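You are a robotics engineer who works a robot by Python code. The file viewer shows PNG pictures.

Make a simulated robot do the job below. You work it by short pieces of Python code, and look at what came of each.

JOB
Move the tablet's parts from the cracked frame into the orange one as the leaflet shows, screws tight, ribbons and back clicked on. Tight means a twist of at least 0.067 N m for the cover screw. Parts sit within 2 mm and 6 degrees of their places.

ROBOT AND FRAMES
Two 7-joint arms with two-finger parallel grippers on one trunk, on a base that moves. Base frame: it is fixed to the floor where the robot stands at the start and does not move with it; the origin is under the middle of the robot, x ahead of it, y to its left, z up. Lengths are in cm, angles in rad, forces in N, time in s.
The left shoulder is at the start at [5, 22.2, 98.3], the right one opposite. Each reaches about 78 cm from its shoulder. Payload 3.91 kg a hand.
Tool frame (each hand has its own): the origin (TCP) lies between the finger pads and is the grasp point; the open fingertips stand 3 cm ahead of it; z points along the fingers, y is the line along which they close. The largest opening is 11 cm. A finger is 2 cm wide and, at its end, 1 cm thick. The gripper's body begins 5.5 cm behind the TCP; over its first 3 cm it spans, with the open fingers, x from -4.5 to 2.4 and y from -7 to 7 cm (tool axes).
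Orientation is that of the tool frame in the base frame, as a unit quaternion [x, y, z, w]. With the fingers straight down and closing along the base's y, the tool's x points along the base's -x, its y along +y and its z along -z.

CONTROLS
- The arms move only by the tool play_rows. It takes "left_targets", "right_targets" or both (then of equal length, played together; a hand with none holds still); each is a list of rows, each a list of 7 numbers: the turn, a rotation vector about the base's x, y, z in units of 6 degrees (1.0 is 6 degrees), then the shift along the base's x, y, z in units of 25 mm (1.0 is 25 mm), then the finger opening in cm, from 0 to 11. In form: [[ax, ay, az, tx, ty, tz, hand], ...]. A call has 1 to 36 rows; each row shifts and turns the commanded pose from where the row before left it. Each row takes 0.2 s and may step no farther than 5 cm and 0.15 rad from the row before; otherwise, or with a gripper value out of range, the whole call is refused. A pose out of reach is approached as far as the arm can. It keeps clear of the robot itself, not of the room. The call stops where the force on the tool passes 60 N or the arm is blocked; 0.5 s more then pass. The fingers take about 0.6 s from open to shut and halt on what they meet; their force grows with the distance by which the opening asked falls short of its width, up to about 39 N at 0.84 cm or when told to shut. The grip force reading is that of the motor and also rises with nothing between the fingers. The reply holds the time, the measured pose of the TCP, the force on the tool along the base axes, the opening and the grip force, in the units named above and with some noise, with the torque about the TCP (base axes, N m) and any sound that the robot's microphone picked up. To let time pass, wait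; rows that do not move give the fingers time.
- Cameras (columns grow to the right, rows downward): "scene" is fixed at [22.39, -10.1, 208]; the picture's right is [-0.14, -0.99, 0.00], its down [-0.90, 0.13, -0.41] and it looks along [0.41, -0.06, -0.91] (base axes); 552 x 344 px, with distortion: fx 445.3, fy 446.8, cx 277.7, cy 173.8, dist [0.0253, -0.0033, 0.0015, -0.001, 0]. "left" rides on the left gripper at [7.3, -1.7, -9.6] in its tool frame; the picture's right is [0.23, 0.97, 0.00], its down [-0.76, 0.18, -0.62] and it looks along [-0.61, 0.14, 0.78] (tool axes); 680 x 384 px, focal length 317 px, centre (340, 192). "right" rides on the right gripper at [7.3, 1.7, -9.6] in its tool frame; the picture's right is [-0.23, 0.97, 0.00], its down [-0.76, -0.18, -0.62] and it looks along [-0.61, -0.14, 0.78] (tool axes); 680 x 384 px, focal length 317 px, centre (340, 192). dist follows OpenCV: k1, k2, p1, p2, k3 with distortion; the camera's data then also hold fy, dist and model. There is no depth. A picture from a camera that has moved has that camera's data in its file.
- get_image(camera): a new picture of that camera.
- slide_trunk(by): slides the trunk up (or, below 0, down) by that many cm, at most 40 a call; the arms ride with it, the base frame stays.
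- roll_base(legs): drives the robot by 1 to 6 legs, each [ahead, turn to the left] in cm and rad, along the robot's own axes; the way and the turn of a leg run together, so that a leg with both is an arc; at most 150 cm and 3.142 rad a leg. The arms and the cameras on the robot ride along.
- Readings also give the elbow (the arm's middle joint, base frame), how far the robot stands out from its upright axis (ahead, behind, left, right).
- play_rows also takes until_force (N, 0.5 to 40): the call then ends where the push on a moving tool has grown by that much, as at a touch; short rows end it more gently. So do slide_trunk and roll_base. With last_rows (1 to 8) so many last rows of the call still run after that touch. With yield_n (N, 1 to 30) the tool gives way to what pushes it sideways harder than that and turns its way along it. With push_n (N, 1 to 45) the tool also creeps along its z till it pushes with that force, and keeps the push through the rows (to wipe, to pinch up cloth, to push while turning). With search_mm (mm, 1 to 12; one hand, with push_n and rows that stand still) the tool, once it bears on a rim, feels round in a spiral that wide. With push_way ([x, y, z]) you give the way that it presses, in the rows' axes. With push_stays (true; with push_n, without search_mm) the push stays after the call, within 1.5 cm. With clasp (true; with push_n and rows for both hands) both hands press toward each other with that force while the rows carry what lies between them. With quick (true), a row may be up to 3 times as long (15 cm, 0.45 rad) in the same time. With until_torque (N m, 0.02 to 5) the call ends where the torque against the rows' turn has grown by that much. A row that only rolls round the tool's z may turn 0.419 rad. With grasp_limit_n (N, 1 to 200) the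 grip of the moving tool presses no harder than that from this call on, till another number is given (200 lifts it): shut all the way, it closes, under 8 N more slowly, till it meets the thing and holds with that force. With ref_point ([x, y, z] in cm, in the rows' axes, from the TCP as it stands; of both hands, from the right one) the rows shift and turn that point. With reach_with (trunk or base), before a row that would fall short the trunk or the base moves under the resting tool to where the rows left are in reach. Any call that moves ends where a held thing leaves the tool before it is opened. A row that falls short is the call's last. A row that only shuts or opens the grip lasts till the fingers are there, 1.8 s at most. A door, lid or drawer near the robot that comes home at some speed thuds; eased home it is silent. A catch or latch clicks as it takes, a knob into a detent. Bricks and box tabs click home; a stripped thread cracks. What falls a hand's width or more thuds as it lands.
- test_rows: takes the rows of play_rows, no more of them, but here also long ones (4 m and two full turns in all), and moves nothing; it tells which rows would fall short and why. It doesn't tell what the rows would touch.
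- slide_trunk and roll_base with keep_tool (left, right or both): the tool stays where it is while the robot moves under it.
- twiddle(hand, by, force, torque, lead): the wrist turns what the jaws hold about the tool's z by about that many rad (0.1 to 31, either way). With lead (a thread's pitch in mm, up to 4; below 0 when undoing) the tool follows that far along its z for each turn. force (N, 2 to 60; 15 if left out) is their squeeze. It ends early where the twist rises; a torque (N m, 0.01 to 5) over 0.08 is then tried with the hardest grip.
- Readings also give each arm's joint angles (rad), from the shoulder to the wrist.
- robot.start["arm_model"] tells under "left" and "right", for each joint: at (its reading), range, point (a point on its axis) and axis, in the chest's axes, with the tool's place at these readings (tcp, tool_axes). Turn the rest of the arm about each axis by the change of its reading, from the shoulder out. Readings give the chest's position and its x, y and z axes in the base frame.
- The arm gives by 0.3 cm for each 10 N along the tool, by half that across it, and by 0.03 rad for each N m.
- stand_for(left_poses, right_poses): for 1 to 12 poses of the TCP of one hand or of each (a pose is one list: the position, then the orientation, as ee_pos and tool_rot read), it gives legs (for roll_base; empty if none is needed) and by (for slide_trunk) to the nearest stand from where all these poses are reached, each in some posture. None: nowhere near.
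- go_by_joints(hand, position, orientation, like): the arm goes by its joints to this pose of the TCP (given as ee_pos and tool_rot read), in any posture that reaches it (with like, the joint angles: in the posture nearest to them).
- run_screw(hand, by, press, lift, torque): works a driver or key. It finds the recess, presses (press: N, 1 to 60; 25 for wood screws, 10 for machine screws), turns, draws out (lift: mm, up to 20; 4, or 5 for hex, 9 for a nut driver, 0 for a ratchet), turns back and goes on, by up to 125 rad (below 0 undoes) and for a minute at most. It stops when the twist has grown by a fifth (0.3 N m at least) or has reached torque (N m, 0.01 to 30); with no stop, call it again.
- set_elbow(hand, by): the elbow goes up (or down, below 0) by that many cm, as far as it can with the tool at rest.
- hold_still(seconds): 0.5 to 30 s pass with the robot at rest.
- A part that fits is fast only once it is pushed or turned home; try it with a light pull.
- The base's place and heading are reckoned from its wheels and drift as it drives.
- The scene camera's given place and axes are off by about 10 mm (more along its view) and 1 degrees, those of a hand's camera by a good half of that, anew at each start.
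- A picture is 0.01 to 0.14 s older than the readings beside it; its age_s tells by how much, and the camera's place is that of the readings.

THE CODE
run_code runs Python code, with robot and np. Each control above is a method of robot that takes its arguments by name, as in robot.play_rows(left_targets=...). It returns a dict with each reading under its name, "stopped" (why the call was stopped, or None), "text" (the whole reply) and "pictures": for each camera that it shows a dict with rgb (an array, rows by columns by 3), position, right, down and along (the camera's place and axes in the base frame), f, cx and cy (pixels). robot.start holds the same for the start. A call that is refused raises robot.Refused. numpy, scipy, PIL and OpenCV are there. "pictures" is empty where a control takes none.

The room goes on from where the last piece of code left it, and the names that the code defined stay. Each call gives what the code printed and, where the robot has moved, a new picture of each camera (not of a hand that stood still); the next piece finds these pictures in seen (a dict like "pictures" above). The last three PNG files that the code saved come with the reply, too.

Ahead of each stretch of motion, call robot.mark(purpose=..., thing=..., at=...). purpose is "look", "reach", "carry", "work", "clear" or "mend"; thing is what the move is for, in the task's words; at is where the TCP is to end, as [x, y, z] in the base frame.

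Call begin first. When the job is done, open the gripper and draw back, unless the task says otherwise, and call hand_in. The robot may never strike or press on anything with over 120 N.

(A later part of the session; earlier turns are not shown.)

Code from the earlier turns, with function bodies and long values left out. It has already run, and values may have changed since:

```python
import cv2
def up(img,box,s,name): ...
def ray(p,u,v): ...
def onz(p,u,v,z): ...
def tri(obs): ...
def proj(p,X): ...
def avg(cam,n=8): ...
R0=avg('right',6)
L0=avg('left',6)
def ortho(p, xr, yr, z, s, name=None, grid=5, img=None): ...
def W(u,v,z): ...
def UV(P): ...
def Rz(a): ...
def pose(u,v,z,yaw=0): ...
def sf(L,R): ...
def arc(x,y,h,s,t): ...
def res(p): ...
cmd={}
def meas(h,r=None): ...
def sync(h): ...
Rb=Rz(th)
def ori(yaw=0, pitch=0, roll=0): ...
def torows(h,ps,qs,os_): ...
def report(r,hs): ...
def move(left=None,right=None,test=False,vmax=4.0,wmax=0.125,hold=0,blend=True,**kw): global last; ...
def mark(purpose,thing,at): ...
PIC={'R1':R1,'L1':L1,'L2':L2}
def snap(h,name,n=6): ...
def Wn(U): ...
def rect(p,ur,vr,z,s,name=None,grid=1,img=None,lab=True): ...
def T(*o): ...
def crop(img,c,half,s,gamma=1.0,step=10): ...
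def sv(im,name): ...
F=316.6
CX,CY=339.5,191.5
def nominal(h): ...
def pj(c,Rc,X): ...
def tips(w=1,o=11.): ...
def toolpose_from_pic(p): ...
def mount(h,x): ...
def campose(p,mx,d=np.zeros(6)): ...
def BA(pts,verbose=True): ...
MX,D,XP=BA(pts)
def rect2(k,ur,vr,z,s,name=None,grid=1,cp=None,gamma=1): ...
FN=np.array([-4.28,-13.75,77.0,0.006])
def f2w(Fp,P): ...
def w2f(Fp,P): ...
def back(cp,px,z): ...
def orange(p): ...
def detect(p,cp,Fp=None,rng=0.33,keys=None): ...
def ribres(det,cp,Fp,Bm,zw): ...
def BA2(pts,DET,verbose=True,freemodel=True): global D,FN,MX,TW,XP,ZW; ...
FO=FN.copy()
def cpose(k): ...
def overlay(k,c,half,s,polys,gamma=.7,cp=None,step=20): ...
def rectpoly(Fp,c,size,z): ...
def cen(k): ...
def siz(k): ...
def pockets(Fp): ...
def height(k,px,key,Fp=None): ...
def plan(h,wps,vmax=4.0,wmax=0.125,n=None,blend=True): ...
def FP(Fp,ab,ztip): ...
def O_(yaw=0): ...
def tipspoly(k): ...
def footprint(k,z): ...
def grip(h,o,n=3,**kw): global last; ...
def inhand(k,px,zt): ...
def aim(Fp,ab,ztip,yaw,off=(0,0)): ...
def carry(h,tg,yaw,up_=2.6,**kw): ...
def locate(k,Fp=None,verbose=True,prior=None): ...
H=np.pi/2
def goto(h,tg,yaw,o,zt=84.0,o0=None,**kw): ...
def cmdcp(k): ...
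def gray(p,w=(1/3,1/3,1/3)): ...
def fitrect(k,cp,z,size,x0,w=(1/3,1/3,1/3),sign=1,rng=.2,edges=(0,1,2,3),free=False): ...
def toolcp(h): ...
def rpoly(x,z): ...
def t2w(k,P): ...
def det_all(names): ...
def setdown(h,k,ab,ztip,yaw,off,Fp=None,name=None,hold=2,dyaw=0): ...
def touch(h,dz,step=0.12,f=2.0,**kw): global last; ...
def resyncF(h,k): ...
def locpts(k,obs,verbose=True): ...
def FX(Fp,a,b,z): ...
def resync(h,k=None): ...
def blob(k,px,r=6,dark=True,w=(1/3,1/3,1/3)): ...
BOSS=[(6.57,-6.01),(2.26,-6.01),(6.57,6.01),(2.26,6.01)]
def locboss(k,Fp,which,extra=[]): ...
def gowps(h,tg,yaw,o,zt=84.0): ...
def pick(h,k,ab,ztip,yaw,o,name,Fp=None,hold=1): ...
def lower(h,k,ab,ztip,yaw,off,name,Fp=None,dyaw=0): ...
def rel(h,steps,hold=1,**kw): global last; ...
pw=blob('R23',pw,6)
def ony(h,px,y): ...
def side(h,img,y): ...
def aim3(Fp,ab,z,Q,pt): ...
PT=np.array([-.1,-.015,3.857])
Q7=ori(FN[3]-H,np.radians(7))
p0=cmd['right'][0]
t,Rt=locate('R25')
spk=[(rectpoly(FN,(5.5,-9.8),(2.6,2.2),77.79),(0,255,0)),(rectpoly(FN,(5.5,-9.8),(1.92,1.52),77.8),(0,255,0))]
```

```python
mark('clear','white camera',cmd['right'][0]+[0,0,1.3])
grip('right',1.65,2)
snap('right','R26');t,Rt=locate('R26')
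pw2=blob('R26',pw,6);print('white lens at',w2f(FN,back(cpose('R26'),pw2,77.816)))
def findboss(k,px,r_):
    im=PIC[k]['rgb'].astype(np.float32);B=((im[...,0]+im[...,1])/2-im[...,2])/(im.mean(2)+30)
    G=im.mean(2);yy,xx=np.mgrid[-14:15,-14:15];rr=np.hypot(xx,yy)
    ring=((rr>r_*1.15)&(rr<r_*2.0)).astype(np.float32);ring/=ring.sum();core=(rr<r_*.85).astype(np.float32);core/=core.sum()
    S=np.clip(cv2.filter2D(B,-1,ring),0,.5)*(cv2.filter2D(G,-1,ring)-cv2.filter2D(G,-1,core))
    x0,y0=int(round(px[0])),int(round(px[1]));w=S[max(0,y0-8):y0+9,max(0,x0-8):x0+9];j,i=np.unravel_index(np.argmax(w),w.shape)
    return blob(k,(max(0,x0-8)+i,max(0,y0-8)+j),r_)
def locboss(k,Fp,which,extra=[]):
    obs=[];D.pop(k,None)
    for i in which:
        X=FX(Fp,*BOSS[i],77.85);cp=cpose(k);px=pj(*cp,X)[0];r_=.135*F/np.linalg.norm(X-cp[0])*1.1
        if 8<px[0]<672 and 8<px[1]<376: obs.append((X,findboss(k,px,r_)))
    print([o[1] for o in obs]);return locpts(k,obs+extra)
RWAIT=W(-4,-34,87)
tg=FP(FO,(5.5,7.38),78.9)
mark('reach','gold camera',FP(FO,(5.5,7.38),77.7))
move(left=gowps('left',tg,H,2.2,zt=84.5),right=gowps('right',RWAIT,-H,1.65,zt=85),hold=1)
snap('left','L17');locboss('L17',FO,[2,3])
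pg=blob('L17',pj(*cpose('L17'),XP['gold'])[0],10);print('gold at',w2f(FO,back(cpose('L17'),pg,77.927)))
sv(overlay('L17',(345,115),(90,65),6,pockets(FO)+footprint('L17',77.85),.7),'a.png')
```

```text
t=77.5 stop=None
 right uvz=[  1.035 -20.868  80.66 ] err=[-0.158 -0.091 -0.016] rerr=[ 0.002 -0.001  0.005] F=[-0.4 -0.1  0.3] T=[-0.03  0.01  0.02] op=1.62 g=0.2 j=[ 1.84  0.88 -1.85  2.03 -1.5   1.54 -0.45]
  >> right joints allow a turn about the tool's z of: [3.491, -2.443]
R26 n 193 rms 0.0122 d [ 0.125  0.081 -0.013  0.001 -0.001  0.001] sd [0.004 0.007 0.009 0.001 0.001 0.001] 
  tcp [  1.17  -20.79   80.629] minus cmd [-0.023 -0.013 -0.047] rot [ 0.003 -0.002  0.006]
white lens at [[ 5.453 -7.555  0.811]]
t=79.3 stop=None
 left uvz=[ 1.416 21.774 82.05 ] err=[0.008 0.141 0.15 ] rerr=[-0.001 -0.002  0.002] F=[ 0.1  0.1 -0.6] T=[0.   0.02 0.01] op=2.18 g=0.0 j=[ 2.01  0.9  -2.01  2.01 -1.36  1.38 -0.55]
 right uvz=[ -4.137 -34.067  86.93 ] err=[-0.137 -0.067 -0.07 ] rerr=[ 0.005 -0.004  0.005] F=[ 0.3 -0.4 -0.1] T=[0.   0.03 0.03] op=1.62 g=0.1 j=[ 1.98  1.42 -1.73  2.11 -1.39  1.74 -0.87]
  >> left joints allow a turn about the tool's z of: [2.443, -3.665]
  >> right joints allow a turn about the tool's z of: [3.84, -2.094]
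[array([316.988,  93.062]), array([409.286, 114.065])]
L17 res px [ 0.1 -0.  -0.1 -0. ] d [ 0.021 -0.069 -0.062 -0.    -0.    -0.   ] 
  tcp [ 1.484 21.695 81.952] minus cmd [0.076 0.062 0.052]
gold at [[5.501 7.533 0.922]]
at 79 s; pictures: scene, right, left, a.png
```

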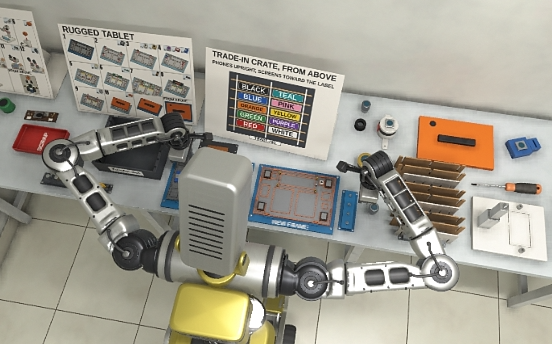

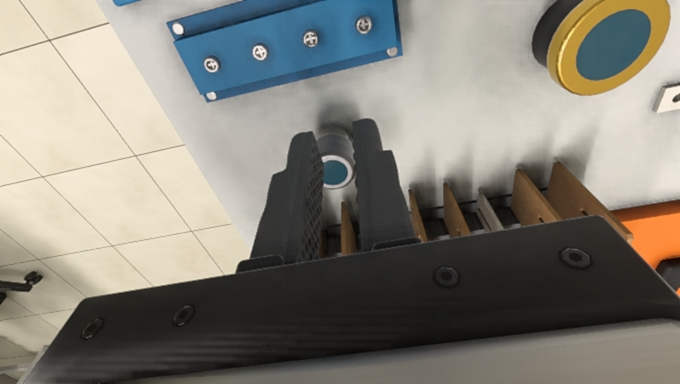

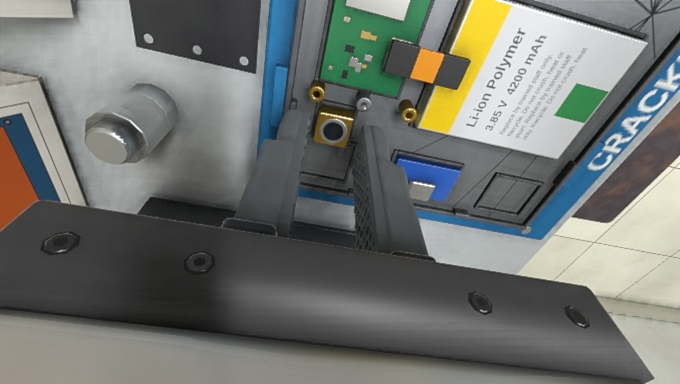

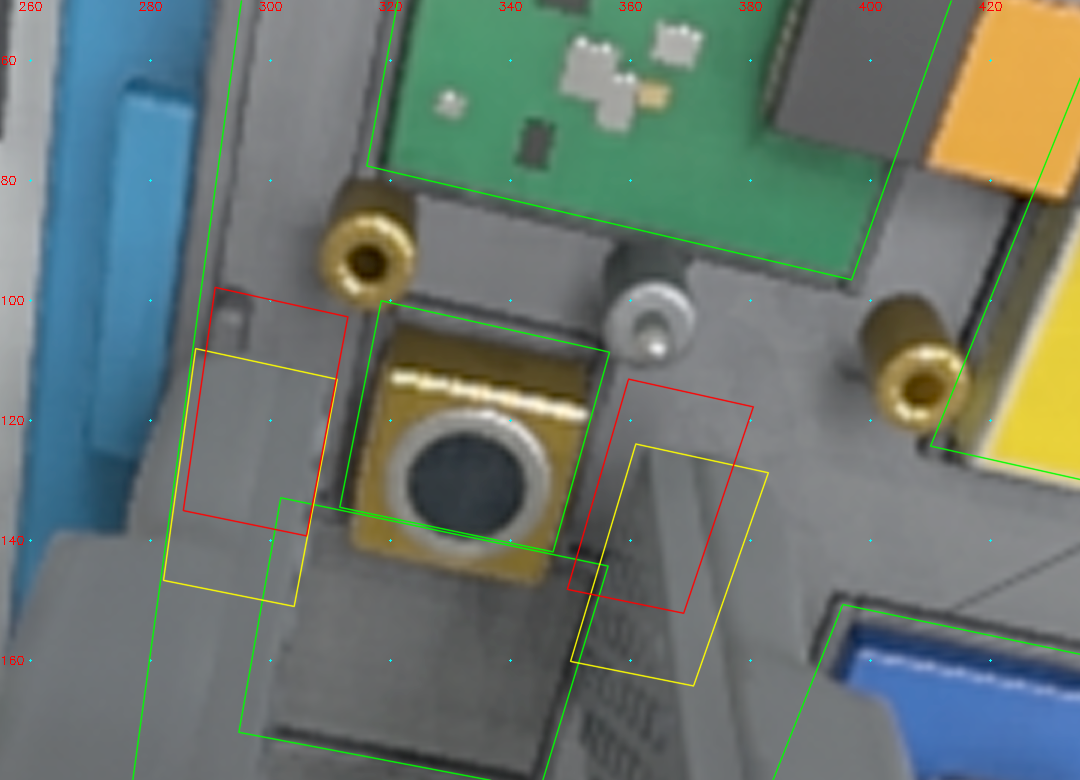

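```python
def pick(h,k,ab,ztip,yaw,o,name,Fp=None,hold=1):
    if k: resync(h,k)
    Fp=FO if Fp is None else Fp
    tg=FP(Fp,ab,ztip);dz=cmd[h][0][2]-tg[2]
    move(**{h:[(tg+[0,0,dz*.7],O_(yaw),None,.6),(tg,None,None,.5)]},hold=hold)
    grip(h,o);snap(h,name)
pick('left','L17',(5.5,7.36),77.7,H,1.2,'L18')
t,Rt=locboss('L18',FO,[2,3]);ztip=t[2]-3
pg=blob('L18',pj(*cpose('L18'),XP['gold'])[0],10);P=inhand('L18',[pg],3-(77.927-ztip))[0];print(pg,P);off=P[:2]
sv(overlay('L18',(335,135),(60,50),8,pockets(FO)+[(t2w('L18',[P]),(255,0,0)),(t2w('L18',rpoly(np.array([*off,0,1.6,1.6]),3-(77.86-ztip))),(255,0,0))],.7),'a.png')
```

```text
t=80.4 stop=None
 left uvz=[ 1.4   21.758 80.73 ] err=[-0.008  0.145  0.03 ] rerr=[ 0.002 -0.001  0.002] F=[0.1 0.3 0.8] T=[-0.01  0.03 -0.02] op=2.18 g=0.1 j=[ 1.99  0.9  -2.02  2.02 -1.39  1.36 -0.54]
  >> left joints allow a turn about the tool's z of: [2.443, -3.665]
t=81.4 stop=None
 left uvz=[ 1.412 21.752 80.74 ] err=[0.005 0.139 0.04 ] rerr=[ 0.    -0.003  0.002] F=[ 0.7 -0.1 -0.2] T=[-0.01  0.01 -0.02] op=1.51 g=14.5 j=[ 1.99  0.9  -2.02  2.02 -1.39  1.36 -0.54]
  >> left joints allow a turn about the tool's z of: [2.443, -3.665]
[array([312.289, 104.606]), array([410.966, 126.626])]
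L18 res px [-0.  -0.   0.1 -0. ] d [-0.051 -0.081 -0.01  -0.     0.     0.   ] 
  tcp [ 1.359 21.642 80.732] minus cmd [-0.049  0.029  0.032]
[331.204 142.996] [-0.149  0.02   2.805]
at 81 s; pictures: scene, left, a.png
```

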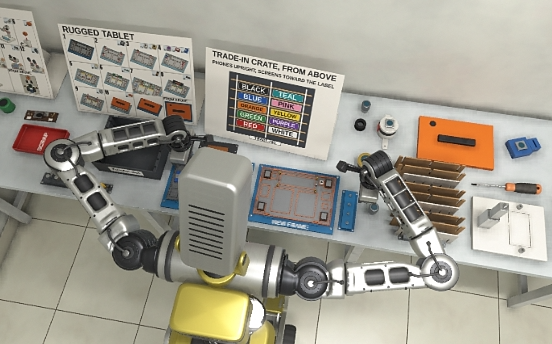

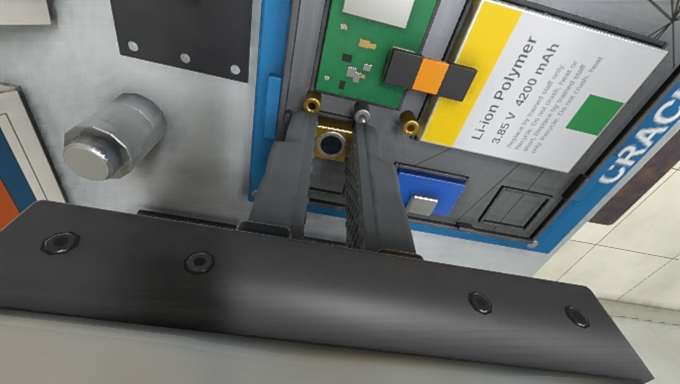

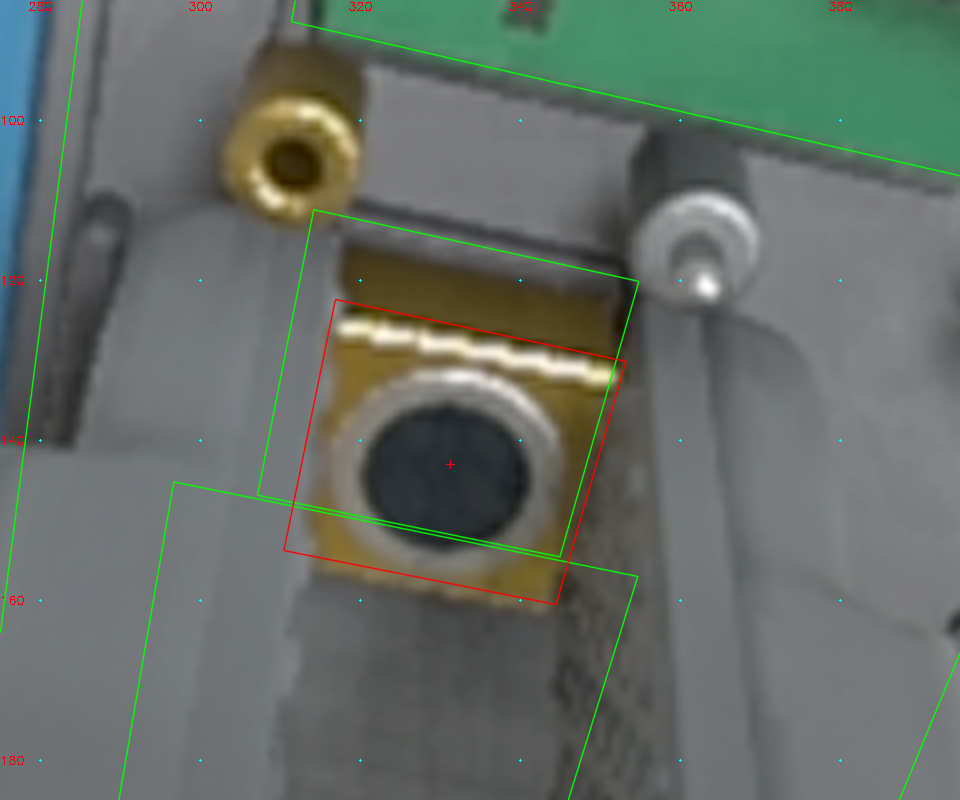

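```python
P=inhand('L18',[(330.7,144.5)],3-(77.927-ztip))[0];off=P[:2];print(off)
mark('carry','gold camera',aim(FN,(5.5,7.6),ztip,H,off))
carry('left',aim(FN,(5.5,7.6),ztip+.9,H,off),H,up_=2.6,hold=1)
snap('left','L19');t,Rt=locate('L19')
print('held minus place',w2f(FN,t+Rt.apply([*off,3.5]))[0][:2]-[5.5,7.6])
sv(overlay('L19',(335,140),(60,60),7,pockets(FN)+[(t2w('L19',[P]),(255,0,0)),(rectpoly(FN,(5.5,9.8),(1.92,1.52),77.8),(0,255,255))],.7),'a.png')
```

```text
[-0.229  0.014]
t=84.1 stop=None
 left uvz=[ 1.094 -6.473 81.74 ] err=[-0.176 -0.098  0.108] rerr=[ 0.002 -0.001  0.002] F=[-0.3 -0.2 -0.2] T=[ 0.    0.03 -0.03] op=1.51 g=15.5 j=[ 1.89  0.01 -1.84  1.53 -1.23  1.33 -0.14]
  >> left joints allow a turn about the tool's z of: [2.793, -3.665]
L19 n 202 rms 0.0076 d [ 0.025 -0.052  0.01   0.003 -0.001 -0.001] sd [0.005 0.008 0.011 0.001 0.001 0.001] 
  tcp [ 1.14  -6.462 81.758] minus cmd [-0.13  -0.087  0.125] rot [ 0.004 -0.002  0.002]
held minus place [-0.124 -0.074]
at 84 s; pictures: scene, left, a.png
```

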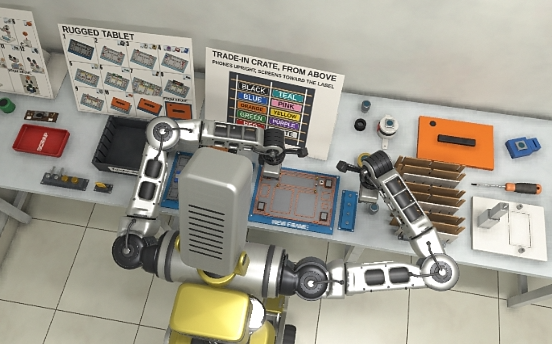

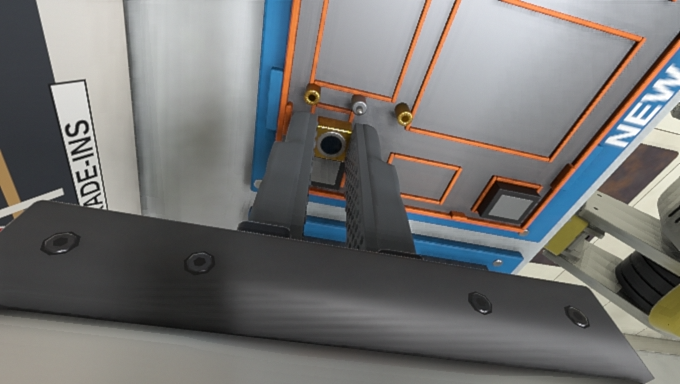

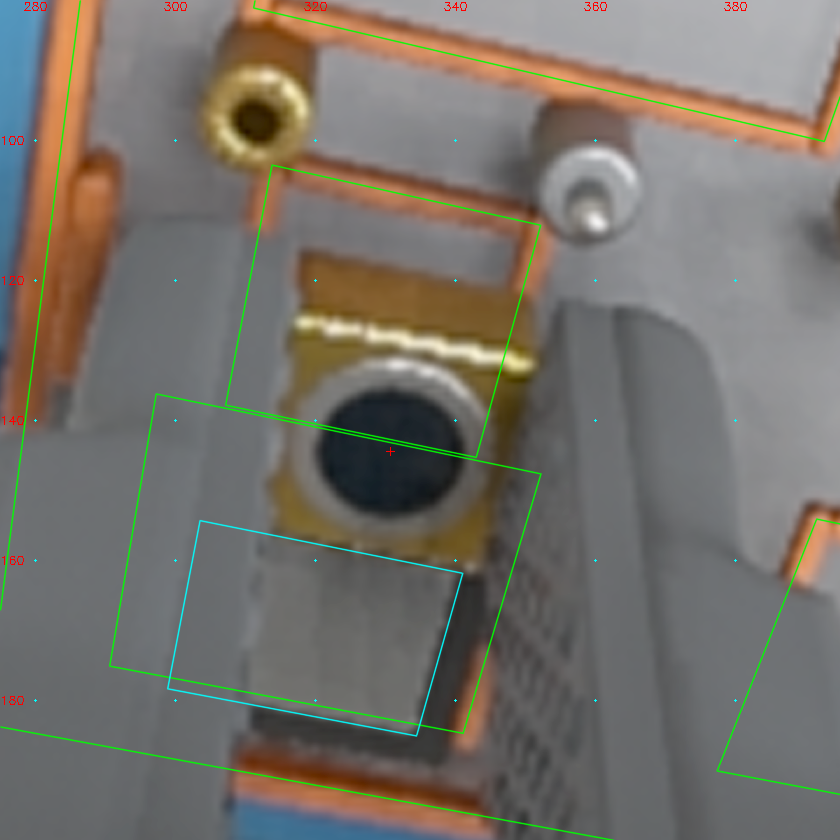

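```python
NPIC=[100]
def shot(h):
    NPIC[0]+=1;k=h[0].upper()+str(NPIC[0]);snap(h,k);return k
def heldres(k,ab,off,zt=3.4,Fp=None):
    t,Rt=tipspoly(k);Fp=FN if Fp is None else Fp;return w2f(Fp,t+Rt.apply([*off,zt]))[0][:2]-ab,t[2]-3
def settle(h,k,ab,ztip,off,gap=.33,tol=.045,press=.06,loc=None,Fp=None):
    loc=loc or (lambda k:locate(k,verbose=False));ab=np.array(ab,float)
    e,z=heldres(k,ab,off,Fp=Fp);dz=z-(ztip+gap)
    if dz>.12:
        rel(h,[(-e[0]*.7,-e[1]*.7,-dz*.2),(-e[0]*.3,-e[1]*.3,-dz*.35),(0,0,-dz*.3),(0,0,-dz*.15)],hold=1)
    else: rel(h,[(-e[0],-e[1],0)],hold=2)
    k=shot(h);loc(k);e,z=heldres(k,ab,off,Fp=Fp);print(k,'off by',e,'tip above seat',round(z-ztip,3))
    if np.abs(e).max()>tol: resync(h,k);return k,False
    resync(h,k);dz=z-ztip+press
    rel(h,[(-e[0]*.5,-e[1]*.5,-dz*.4),(0,0,-dz*.35),(0,0,-dz*.25)],hold=2)
    k=shot(h);loc(k);e,z=heldres(k,ab,off,Fp=Fp);print(k,'DOWN off by',e,'tip above seat',round(z-ztip,3))
    return k,True
k,ok=settle('left','L19',(5.5,7.6),ztip,off)
sv(overlay(k,(335,140),(60,60),7,pockets(FN)+[(rectpoly(FN,(5.5,9.8),(1.92,1.52),77.8),(0,255,255))],.7),'a.png')
```

```text
t=85.3 stop=None
 left uvz=[ 1.127 -6.379 80.82 ] err=[-0.268 -0.078 -0.117] rerr=[ 0.    -0.003  0.002] F=[-0.7 -0.3 -0.4] T=[-0.03 -0.01 -0.02] op=1.51 g=15.5 j=[ 1.87  0.01 -1.86  1.53 -1.25  1.32 -0.14]
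  >> left joints allow a turn about the tool's z of: [2.793, -3.491]
L101 off by [-0.006 -0.043] tip above seat 0.165
t=86.4 stop=None
 left uvz=[ 1.168 -6.376 80.66 ] err=[-0.088  0.031 -0.012] rerr=[ 0.002 -0.001  0.002] F=[-1.1  0.3  2.6] T=[0.04 0.01 0.02] op=1.51 g=15.3 j=[ 1.87  0.01 -1.86  1.53 -1.25  1.31 -0.14]
  >> left joints allow a turn about the tool's z of: [2.793, -3.491]
L102 DOWN off by [ 0.024 -0.033] tip above seat 0.01
at 86 s; pictures: scene, left, a.png
```

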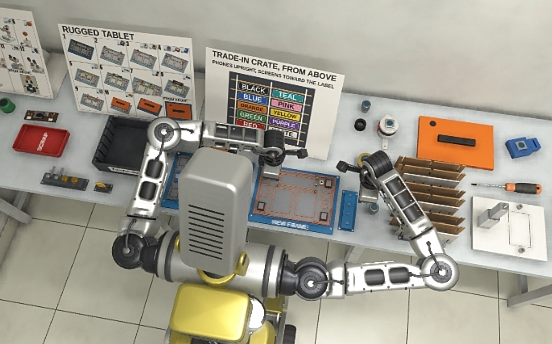

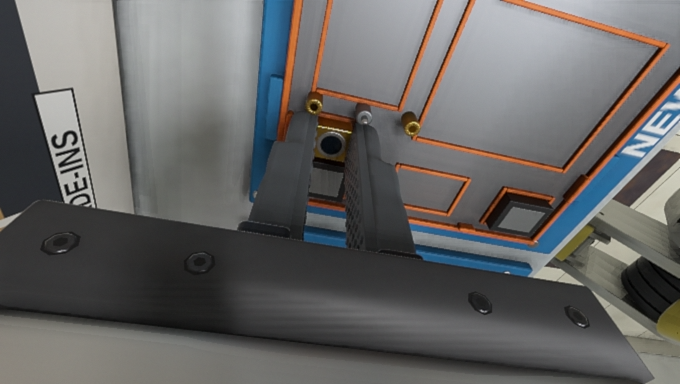

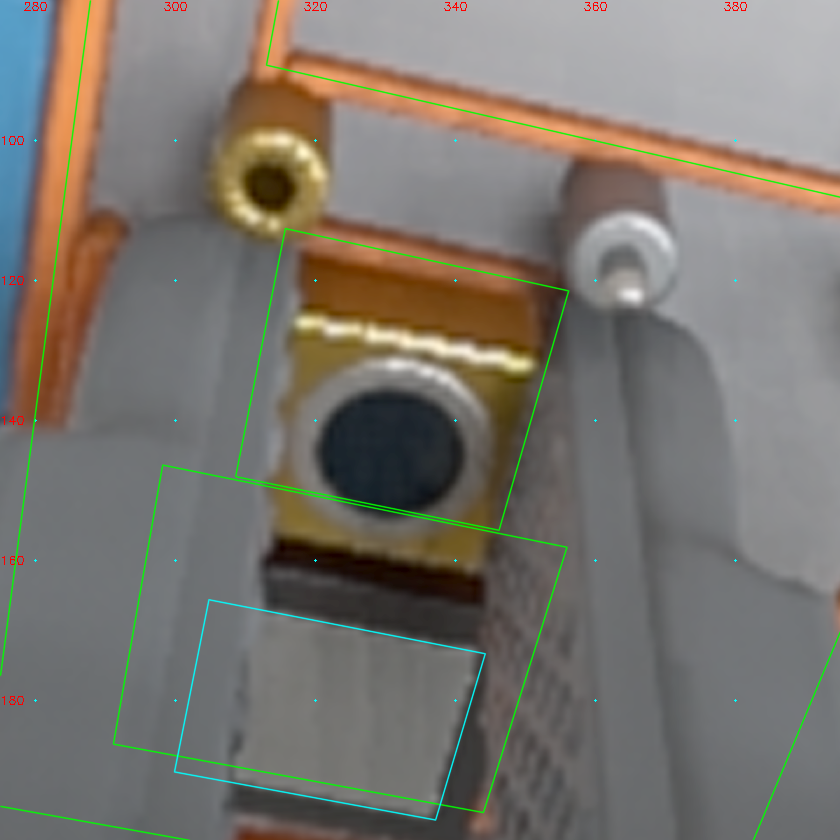

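```python
mark('clear','gold camera',cmd['left'][0]+[0,0,1.3])
grip('left',2.0,2)
tg=FP(FO,(0,9.7),77.3)
mark('reach','blue port board',tg)
move(left=gowps('left',tg,H,4.4,zt=83.3),hold=1)
k=shot('left');t,Rt=locboss(k,FO,[2,3])
for z in(77.3,77.38,77.46):
    x=fitrect(k,cpose(k),z,(3.6,2.2),[*f2w(FO,[0,9.7,0])[0,:2],0],w=(-1,0,1),free=True);print(z,w2f(FO,[*x[:2],0])[0][:2])
sv(overlay(k,(335,120),(100,75),6,pockets(FO)+footprint(k,77.3),.7),'a.png')
```

```text
t=87.2 stop=None
 left uvz=[ 1.32  -6.359 80.71 ] err=[0.064 0.048 0.038] rerr=[0.003 0.    0.002] F=[-0.7 -1.   1.4] T=[-0.   -0.05 -0.01] op=2.01 g=0.0 j=[ 1.87  0.01 -1.86  1.53 -1.25  1.31 -0.14]
  >> left joints allow a turn about the tool's z of: [2.793, -3.491]
t=89.9 stop=None
 left uvz=[-4.208 24.277 80.38 ] err=[-0.128  0.294  0.08 ] rerr=[ 0.004 -0.001  0.002] F=[-1.  -0.7 -0.5] T=[-0.    0.01 -0.03] op=4.41 g=0.1 j=[ 2.04  1.1  -2.06  2.24 -1.45  1.4  -0.49]
  >> left joints allow a turn about the tool's z of: [2.443, -3.491]
[array([288.727,  33.705])]
L103 res px [ 0. -0.] d [-0.041 -0.083 -0.024 -0.     0.    -0.   ] 
  tcp [-4.186 24.207 80.294] minus cmd [-0.106  0.224 -0.006]
fit L103 [-4.136 23.922 -0.001  3.604  2.371] n 42 med res 0.0022
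77.3 [-0.057  9.639]
fit L103 [-4.129 23.88  -0.001  3.581  2.356] n 42 med res 0.0021
77.38 [-0.049  9.597]
fit L103 [-4.122 23.953 -0.004  3.557  2.112] n 42 med res 0.0037
77.46 [-0.042  9.67 ]
at 90 s; pictures: scene, left, a.png
```

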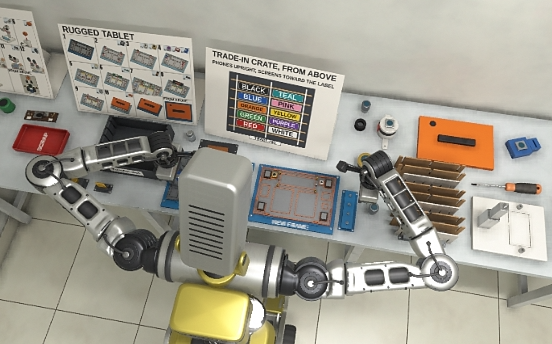

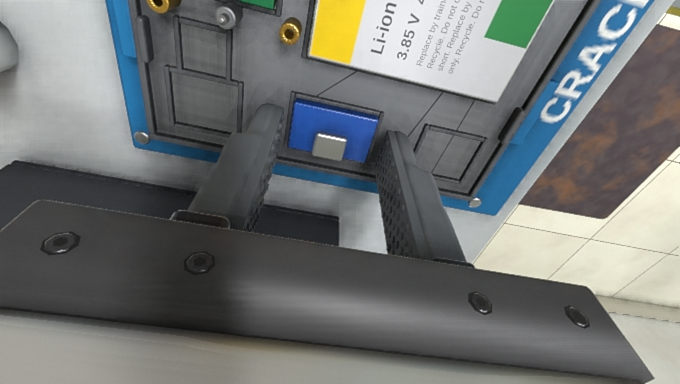

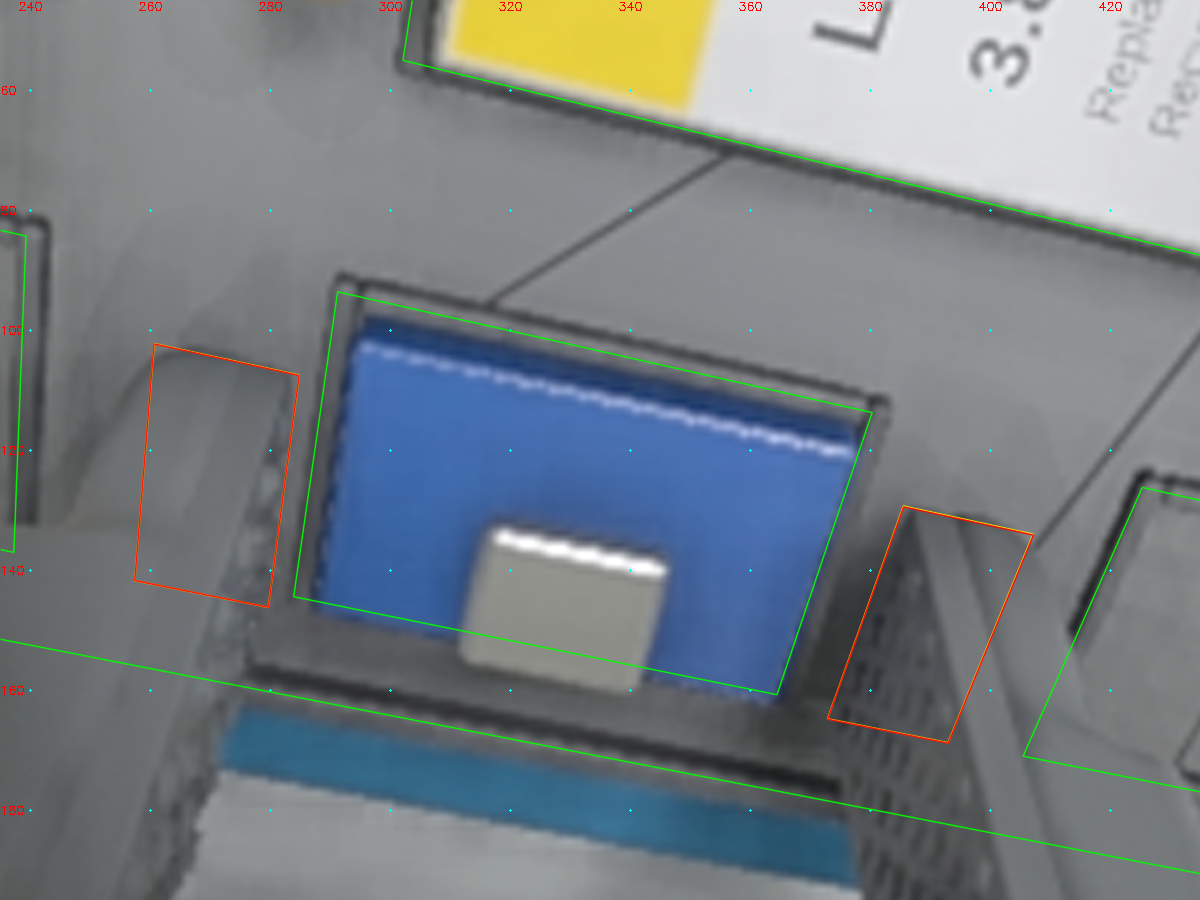

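```python
grip('left',3.2)
k=shot('left');t,Rt=locboss(k,FO,[2,3]);ztip=t[2]-3
ZB=77.38
x=fitrect(k,toolcp('left'),3-(ZB-ztip),(2.2,3.6),[.22,0,0],w=(-1,0,1),edges=(0,2,3),rng=.15)
x2=fitrect(k,toolcp('left'),3-(ZB-ztip),(2.2,3.6),[.22,0,0],w=(0,1,0),edges=(1,),rng=.15)
off=np.array([(x[0]+x2[0])/2,x[1]]);print(off,w2f(FO,t2w(k,[*off,3]))[0][:2])
mark('carry','blue port board',aim(FN,(0,9.7),ztip,H,off))
carry('left',aim(FN,(0,9.7),ztip+.9,H,off),H,up_=2.8,hold=1)
k=shot('left');t,Rt=locate(k);print(heldres(k,np.array([0,9.7]),off))
sv(overlay(k,(335,125),(80,60),7,pockets(FN)+[(t2w(k,rpoly(np.array([*off,x[2],2.2,3.6]),3-(ZB-ztip))),(255,0,0)),(t2w(k,rpoly(np.array([*off,x[2],2.2,3.6]),3-(76.89-ztip))),(255,255,0))],.7),'a.png')
```

```text
t=91.1 stop=None
 left uvz=[-4.125 24.314 80.38 ] err=[-0.045  0.331  0.08 ] rerr=[ 0.004 -0.001 -0.002] F=[-0.   1.1  2.8] T=[ 0.    0.09 -0.01] op=3.55 g=14.9 j=[ 2.04  1.09 -2.05  2.24 -1.45  1.4  -0.49]
  >> left joints allow a turn about the tool's z of: [2.443, -3.491]
[array([289.641,  34.929])]
L104 res px [ 0.  -0.1] d [-0.044 -0.093 -0.027 -0.     0.    -0.   ] 
  tcp [-4.14  24.174 80.335] minus cmd [-0.06   0.191  0.035]
fit L104 [ 0.249  0.016 -0.007  2.2    3.534] n 30 med res 0.0071
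fit L104 [ 0.228 -0.    -0.012  2.2    3.6  ] n 12 med res 0.0028
[0.239 0.016] [-0.073  9.664]
t=93.8 stop=None
 left uvz=[-4.103 -3.562 81.35 ] err=[0.111 0.217 0.115] rerr=[ 0.003 -0.002 -0.   ] F=[-0.3 -0.3  0. ] T=[ 0.04 -0.04 -0.01] op=3.55 g=15.3 j=[ 1.95  0.1  -1.86  1.82 -1.25  1.26  0.03]
  >> left joints allow a turn about the tool's z of: [2.967, -3.665]
L105 n 117 rms 0.0247 d [-0.006 -0.077 -0.004 -0.     0.     0.001] sd [0.009 0.007 0.005 0.001 0.001 0.001] 
  tcp [-4.12  -3.676 81.328] minus cmd [0.094 0.102 0.093] rot [ 0.002 -0.003  0.001]
(array([0.103, 0.109]), np.float64(78.32834566878574))
at 94 s; pictures: scene, left, a.png
```

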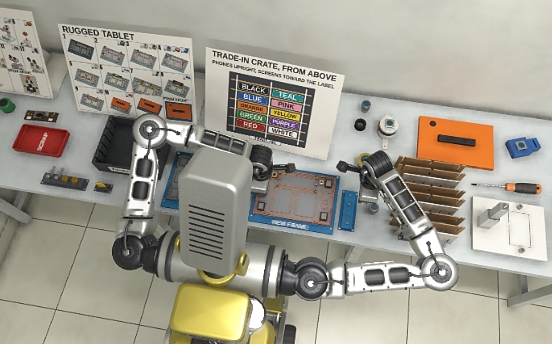

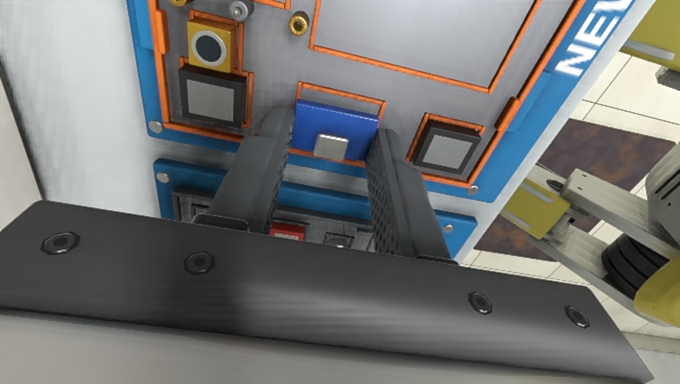

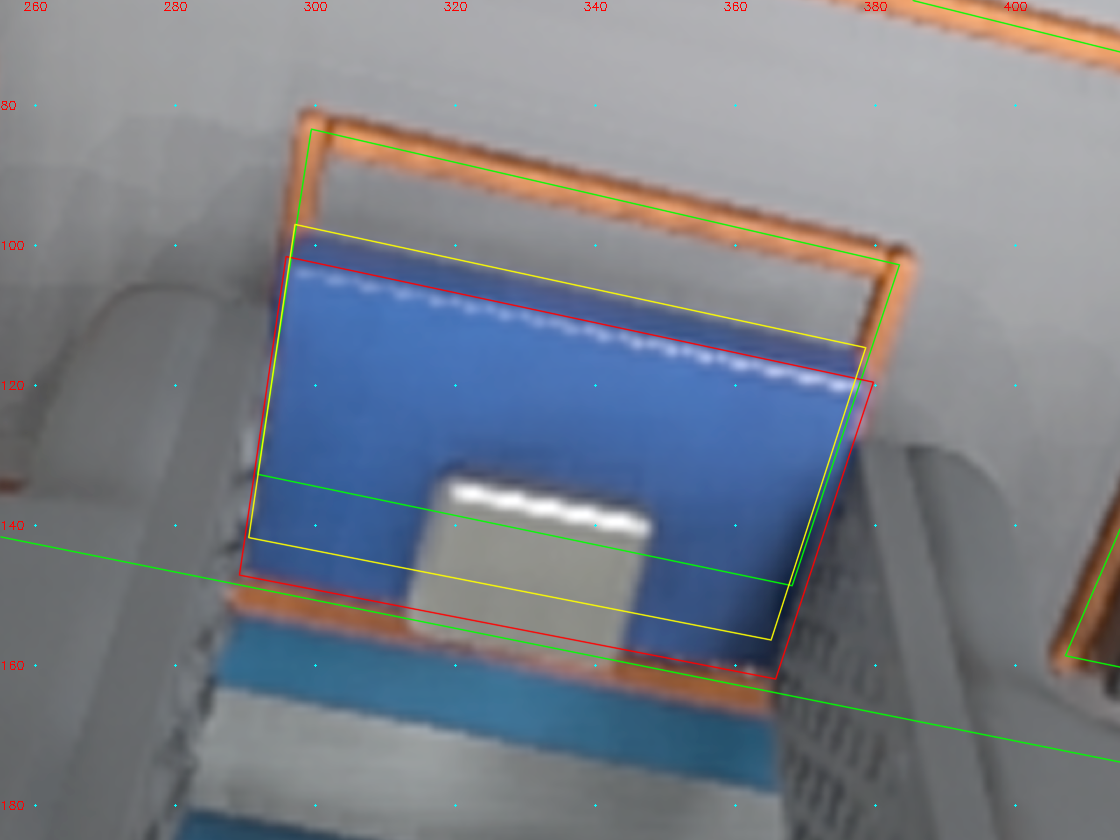

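```python
off=np.array([.215,.016])
k,ok=settle('left',k,(0,9.7),ztip,off,gap=.4)
sv(overlay(k,(335,125),(80,60),7,pockets(FN),.7),'a.png')
```

```text
t=94.9 stop=None
 left uvz=[-4.258 -3.8   80.67 ] err=[0.058 0.111 0.028] rerr=[ 0.005 -0.004 -0.   ] F=[-0.5 -0.1  0.1] T=[-0.01 -0.01  0.01] op=3.55 g=15.4 j=[ 1.94  0.1  -1.87  1.82 -1.26  1.25  0.04]
  >> left joints allow a turn about the tool's z of: [2.967, -3.665]
L106 off by [-0.042  0.036] tip above seat 0.374
t=96.0 stop=None
 left uvz=[-4.383 -3.672 80.42 ] err=[-0.141  0.128  0.145] rerr=[ 0.004 -0.001 -0.   ] F=[-0.2  1.2  2.5] T=[ 0.01  0.06 -0.03] op=3.55 g=15.2 j=[ 1.93  0.09 -1.87  1.82 -1.27  1.24  0.04]
  >> left joints allow a turn about the tool's z of: [2.967, -3.665]
L107 DOWN off by [-0.009  0.007] tip above seat 0.009
at 96 s; pictures: scene, left, a.png
```

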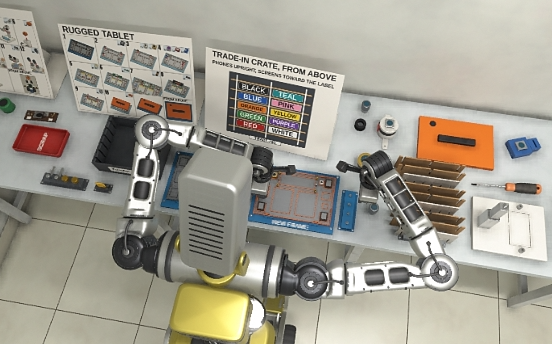

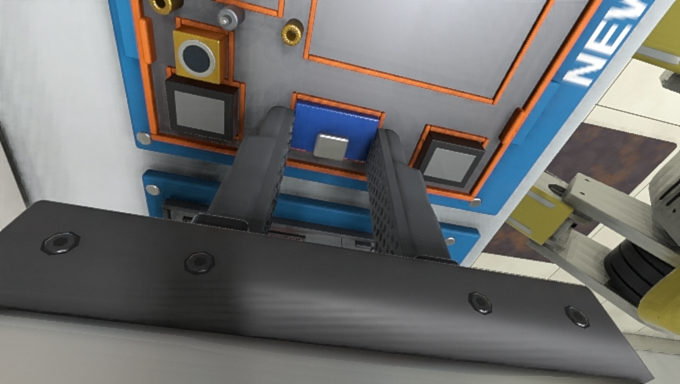

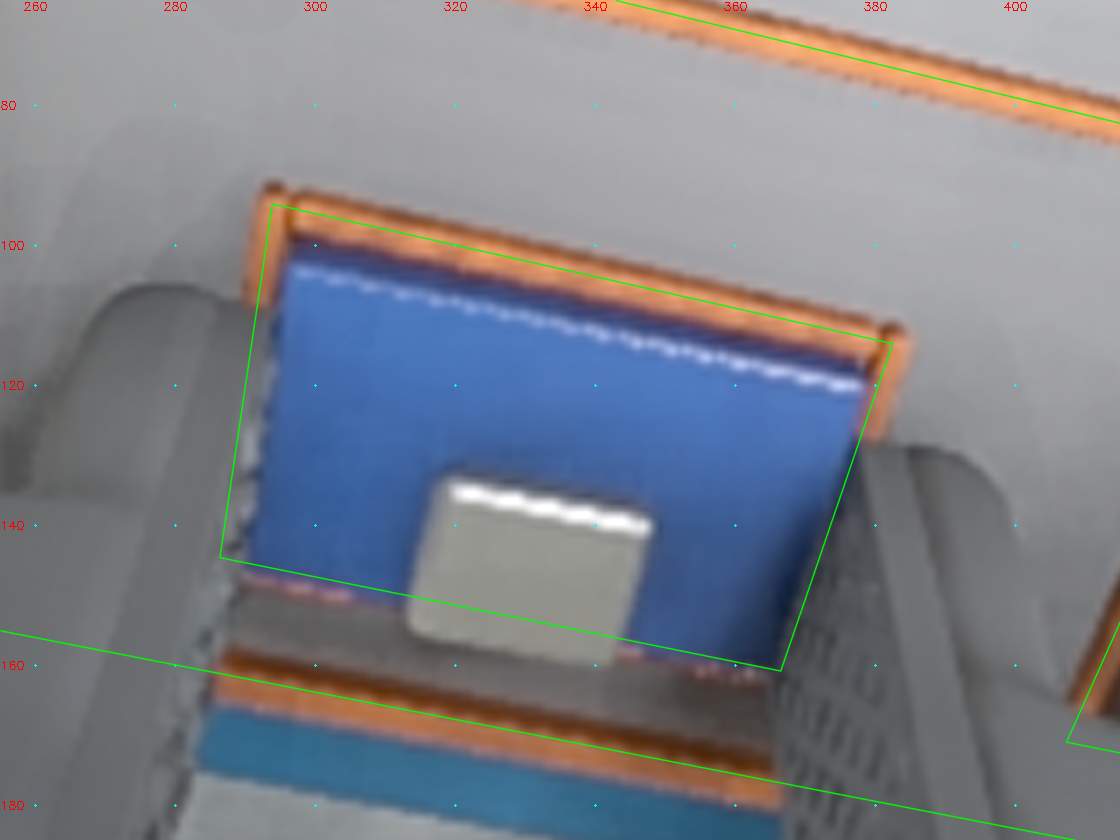

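```python
snapL=k
sv(np.vstack([np.hstack([crop(PIC['L18']['rgb'],(430,72),(55,35),7,.6),crop(PIC['R18']['rgb'],(235,80),(55,35),7,.6)]),np.hstack([crop(PIC['L15']['rgb'],(617,127),(55,35),7,.6),crop(PIC['L15']['rgb'],(505,255),(55,35),7,.6)])]),'a.png')
sv(np.hstack([crop(PIC['R5']['rgb'],(625,225),(50,45),7,.6),crop(PIC['L17']['rgb'],(428,62),(55,45),7,.6)]),'b.png')
```

```text
at 96 s; pictures: a.png, b.png
```

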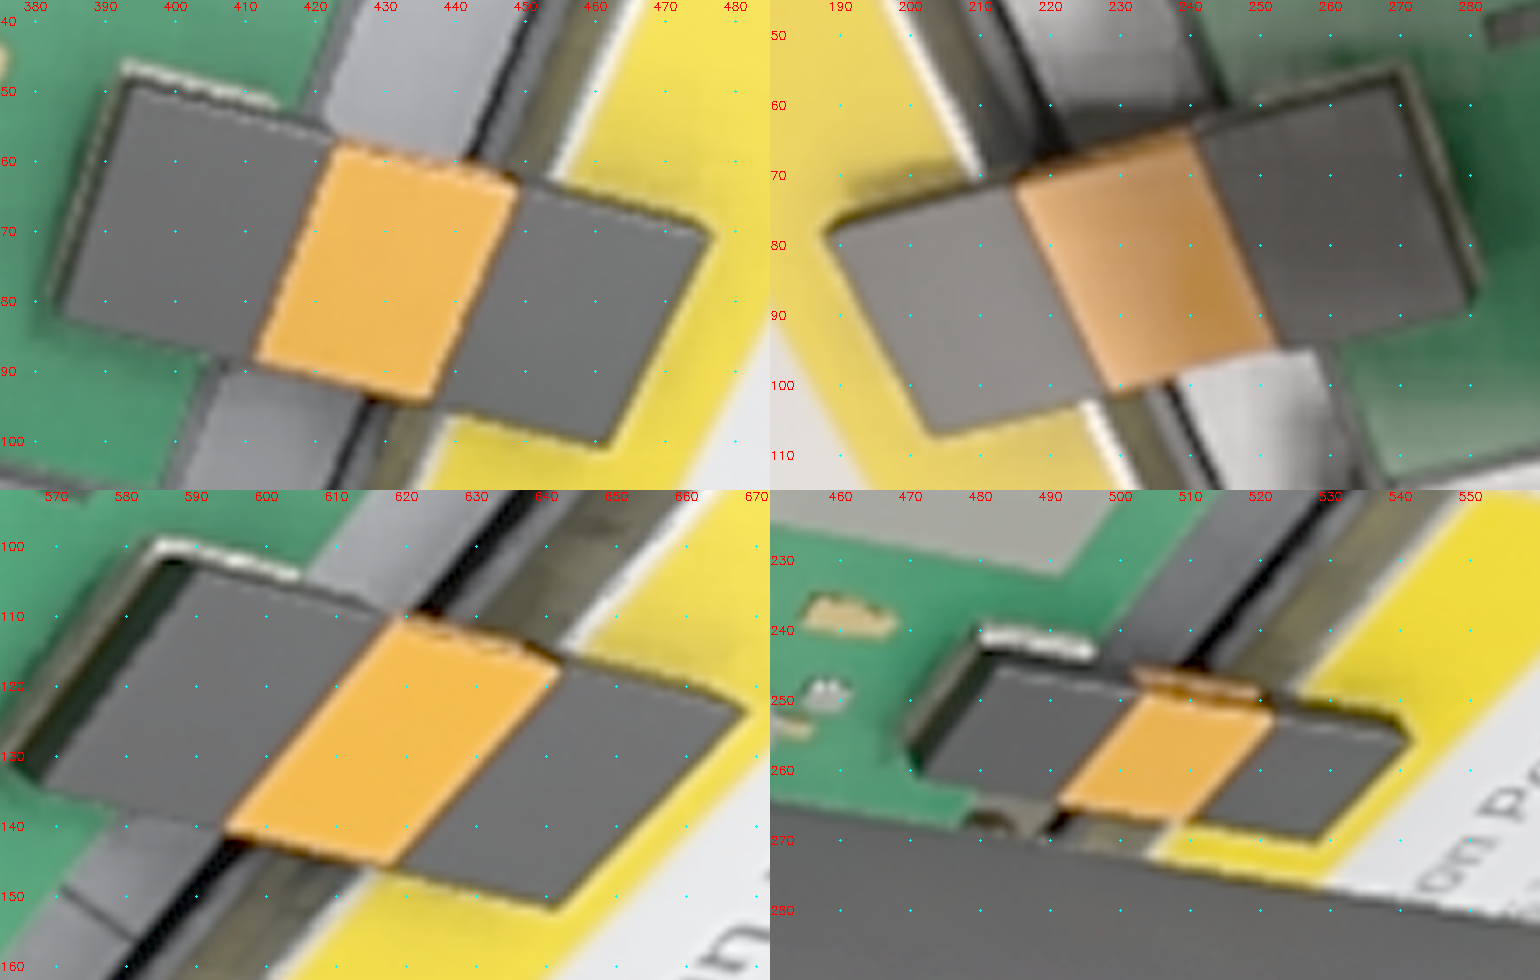

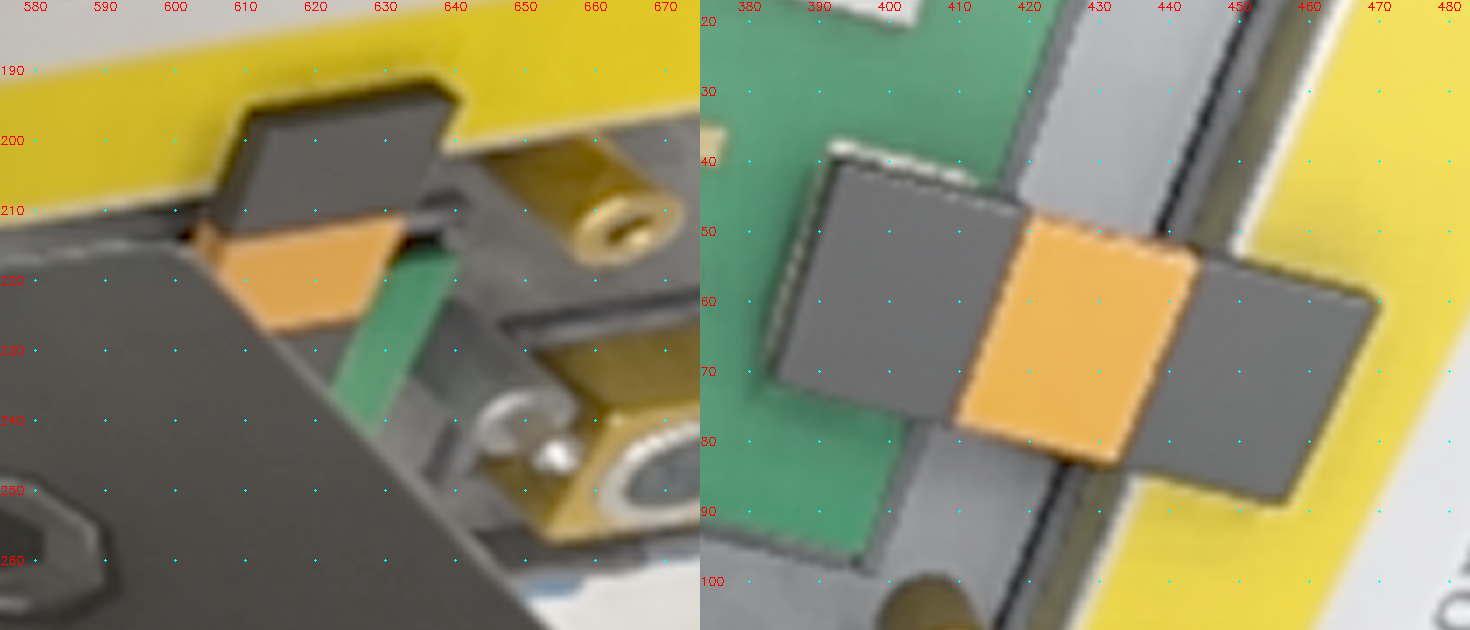

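```python
def tri2(obs):
    A=np.zeros((3,3));b=np.zeros(3);rs=[]
    for k,u,v in obs:
        c,Rc=cpose(k);d=Rc.apply([(u-CX)/F,(v-CY)/F,1]);d/=np.linalg.norm(d);Mm=np.eye(3)-np.outer(d,d);A+=Mm;b+=Mm@c;rs.append((c,d))
    X=np.linalg.solve(A,b);return X,max(np.linalg.norm(np.cross(X-c,d)) for c,d in rs)
def showtri(name,obs,Fp=None):
    Fp=FO if Fp is None else Fp;X,e=tri2(obs);P=w2f(Fp,X)[0];P[2]=X[2];print(name,P,round(e,3));return P
locboss('L15',FO,[0,1])
showtri('R orange far/-v',[('L15',618.7,110.2),('R18',252.8,94.8)])
showtri('R orange far/+v',[('L15',593.7,140.7),('R18',240,64)])
showtri('R orange near/-v',[('L15',642.5,117.3),('R18',228.5,101.3)])
showtri('R orange near/+v',[('L15',618,145.7),('R18',214.7,71.8)])
showtri('R near/+v',[('L15',641.5,152.2),('R18',187.7,79)])
showtri('L orange far/-v',[('L15',503.3,249.3),('L18',422.7,57.8)])
showtri('L orange near/+v',[('L15',508.5,267.3),('L18',436.5,94.5),('R5',633,211.3)])
showtri('L near/+v',[('L15',528,270.7),('L18',461.7,101.2),('R5',641,194.3)])
for k,px in [('L18',[(392.8,49.5),(383.5,82),(461.7,101.2),(477,71)]),('R18',[(269.5,56.7),(280.3,88.5),(203.3,107.7),(187.7,79)])]:
    for z in(77.78,77.85): print(k,z,w2f(FO,back(cpose(k),px,z))[:,:2].ravel())
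rect2('L15',(-4,4),(7,22),77.4,80,'a.png',gamma=.7);
```

```text
[array([554.619,  40.555]), array([668.915,  72.788])]
L15 res px [ 0.1 -0.1 -0.1 -0. ] d [ 0.004 -0.15  -0.078  0.    -0.001  0.   ] 
  tcp [ 8.334 14.146 79.056] minus cmd [-0.066 -0.113 -0.064]
R orange far/-v [ 2.773 -4.455 77.705] 0.041
R orange far/+v [ 2.792 -3.188 77.741] 0.034
R orange near/-v [ 1.723 -4.447 77.737] 0.012
R orange near/+v [ 1.723 -3.226 77.751] 0.027
R near/+v [ 0.591 -3.212 77.765] 0.001
L orange far/-v [ 2.798  3.247 77.721] 0.041
L orange near/+v [ 1.828  4.391 77.885] 0.082
L near/+v [ 0.678  4.416 77.87 ] 0.083
L18 77.78 [4.039 3.241 3.997 4.472 0.634 4.486 0.619 3.237]
L18 77.85 [4.054 3.227 4.012 4.451 0.667 4.465 0.653 3.222]
R18 77.78 [ 4.022 -3.162  4.002 -4.41   0.611 -4.436  0.598 -3.209]
R18 77.85 [ 4.041 -3.147  4.02  -4.387  0.649 -4.413  0.636 -3.193]
at 96 s; pictures: a.png
```

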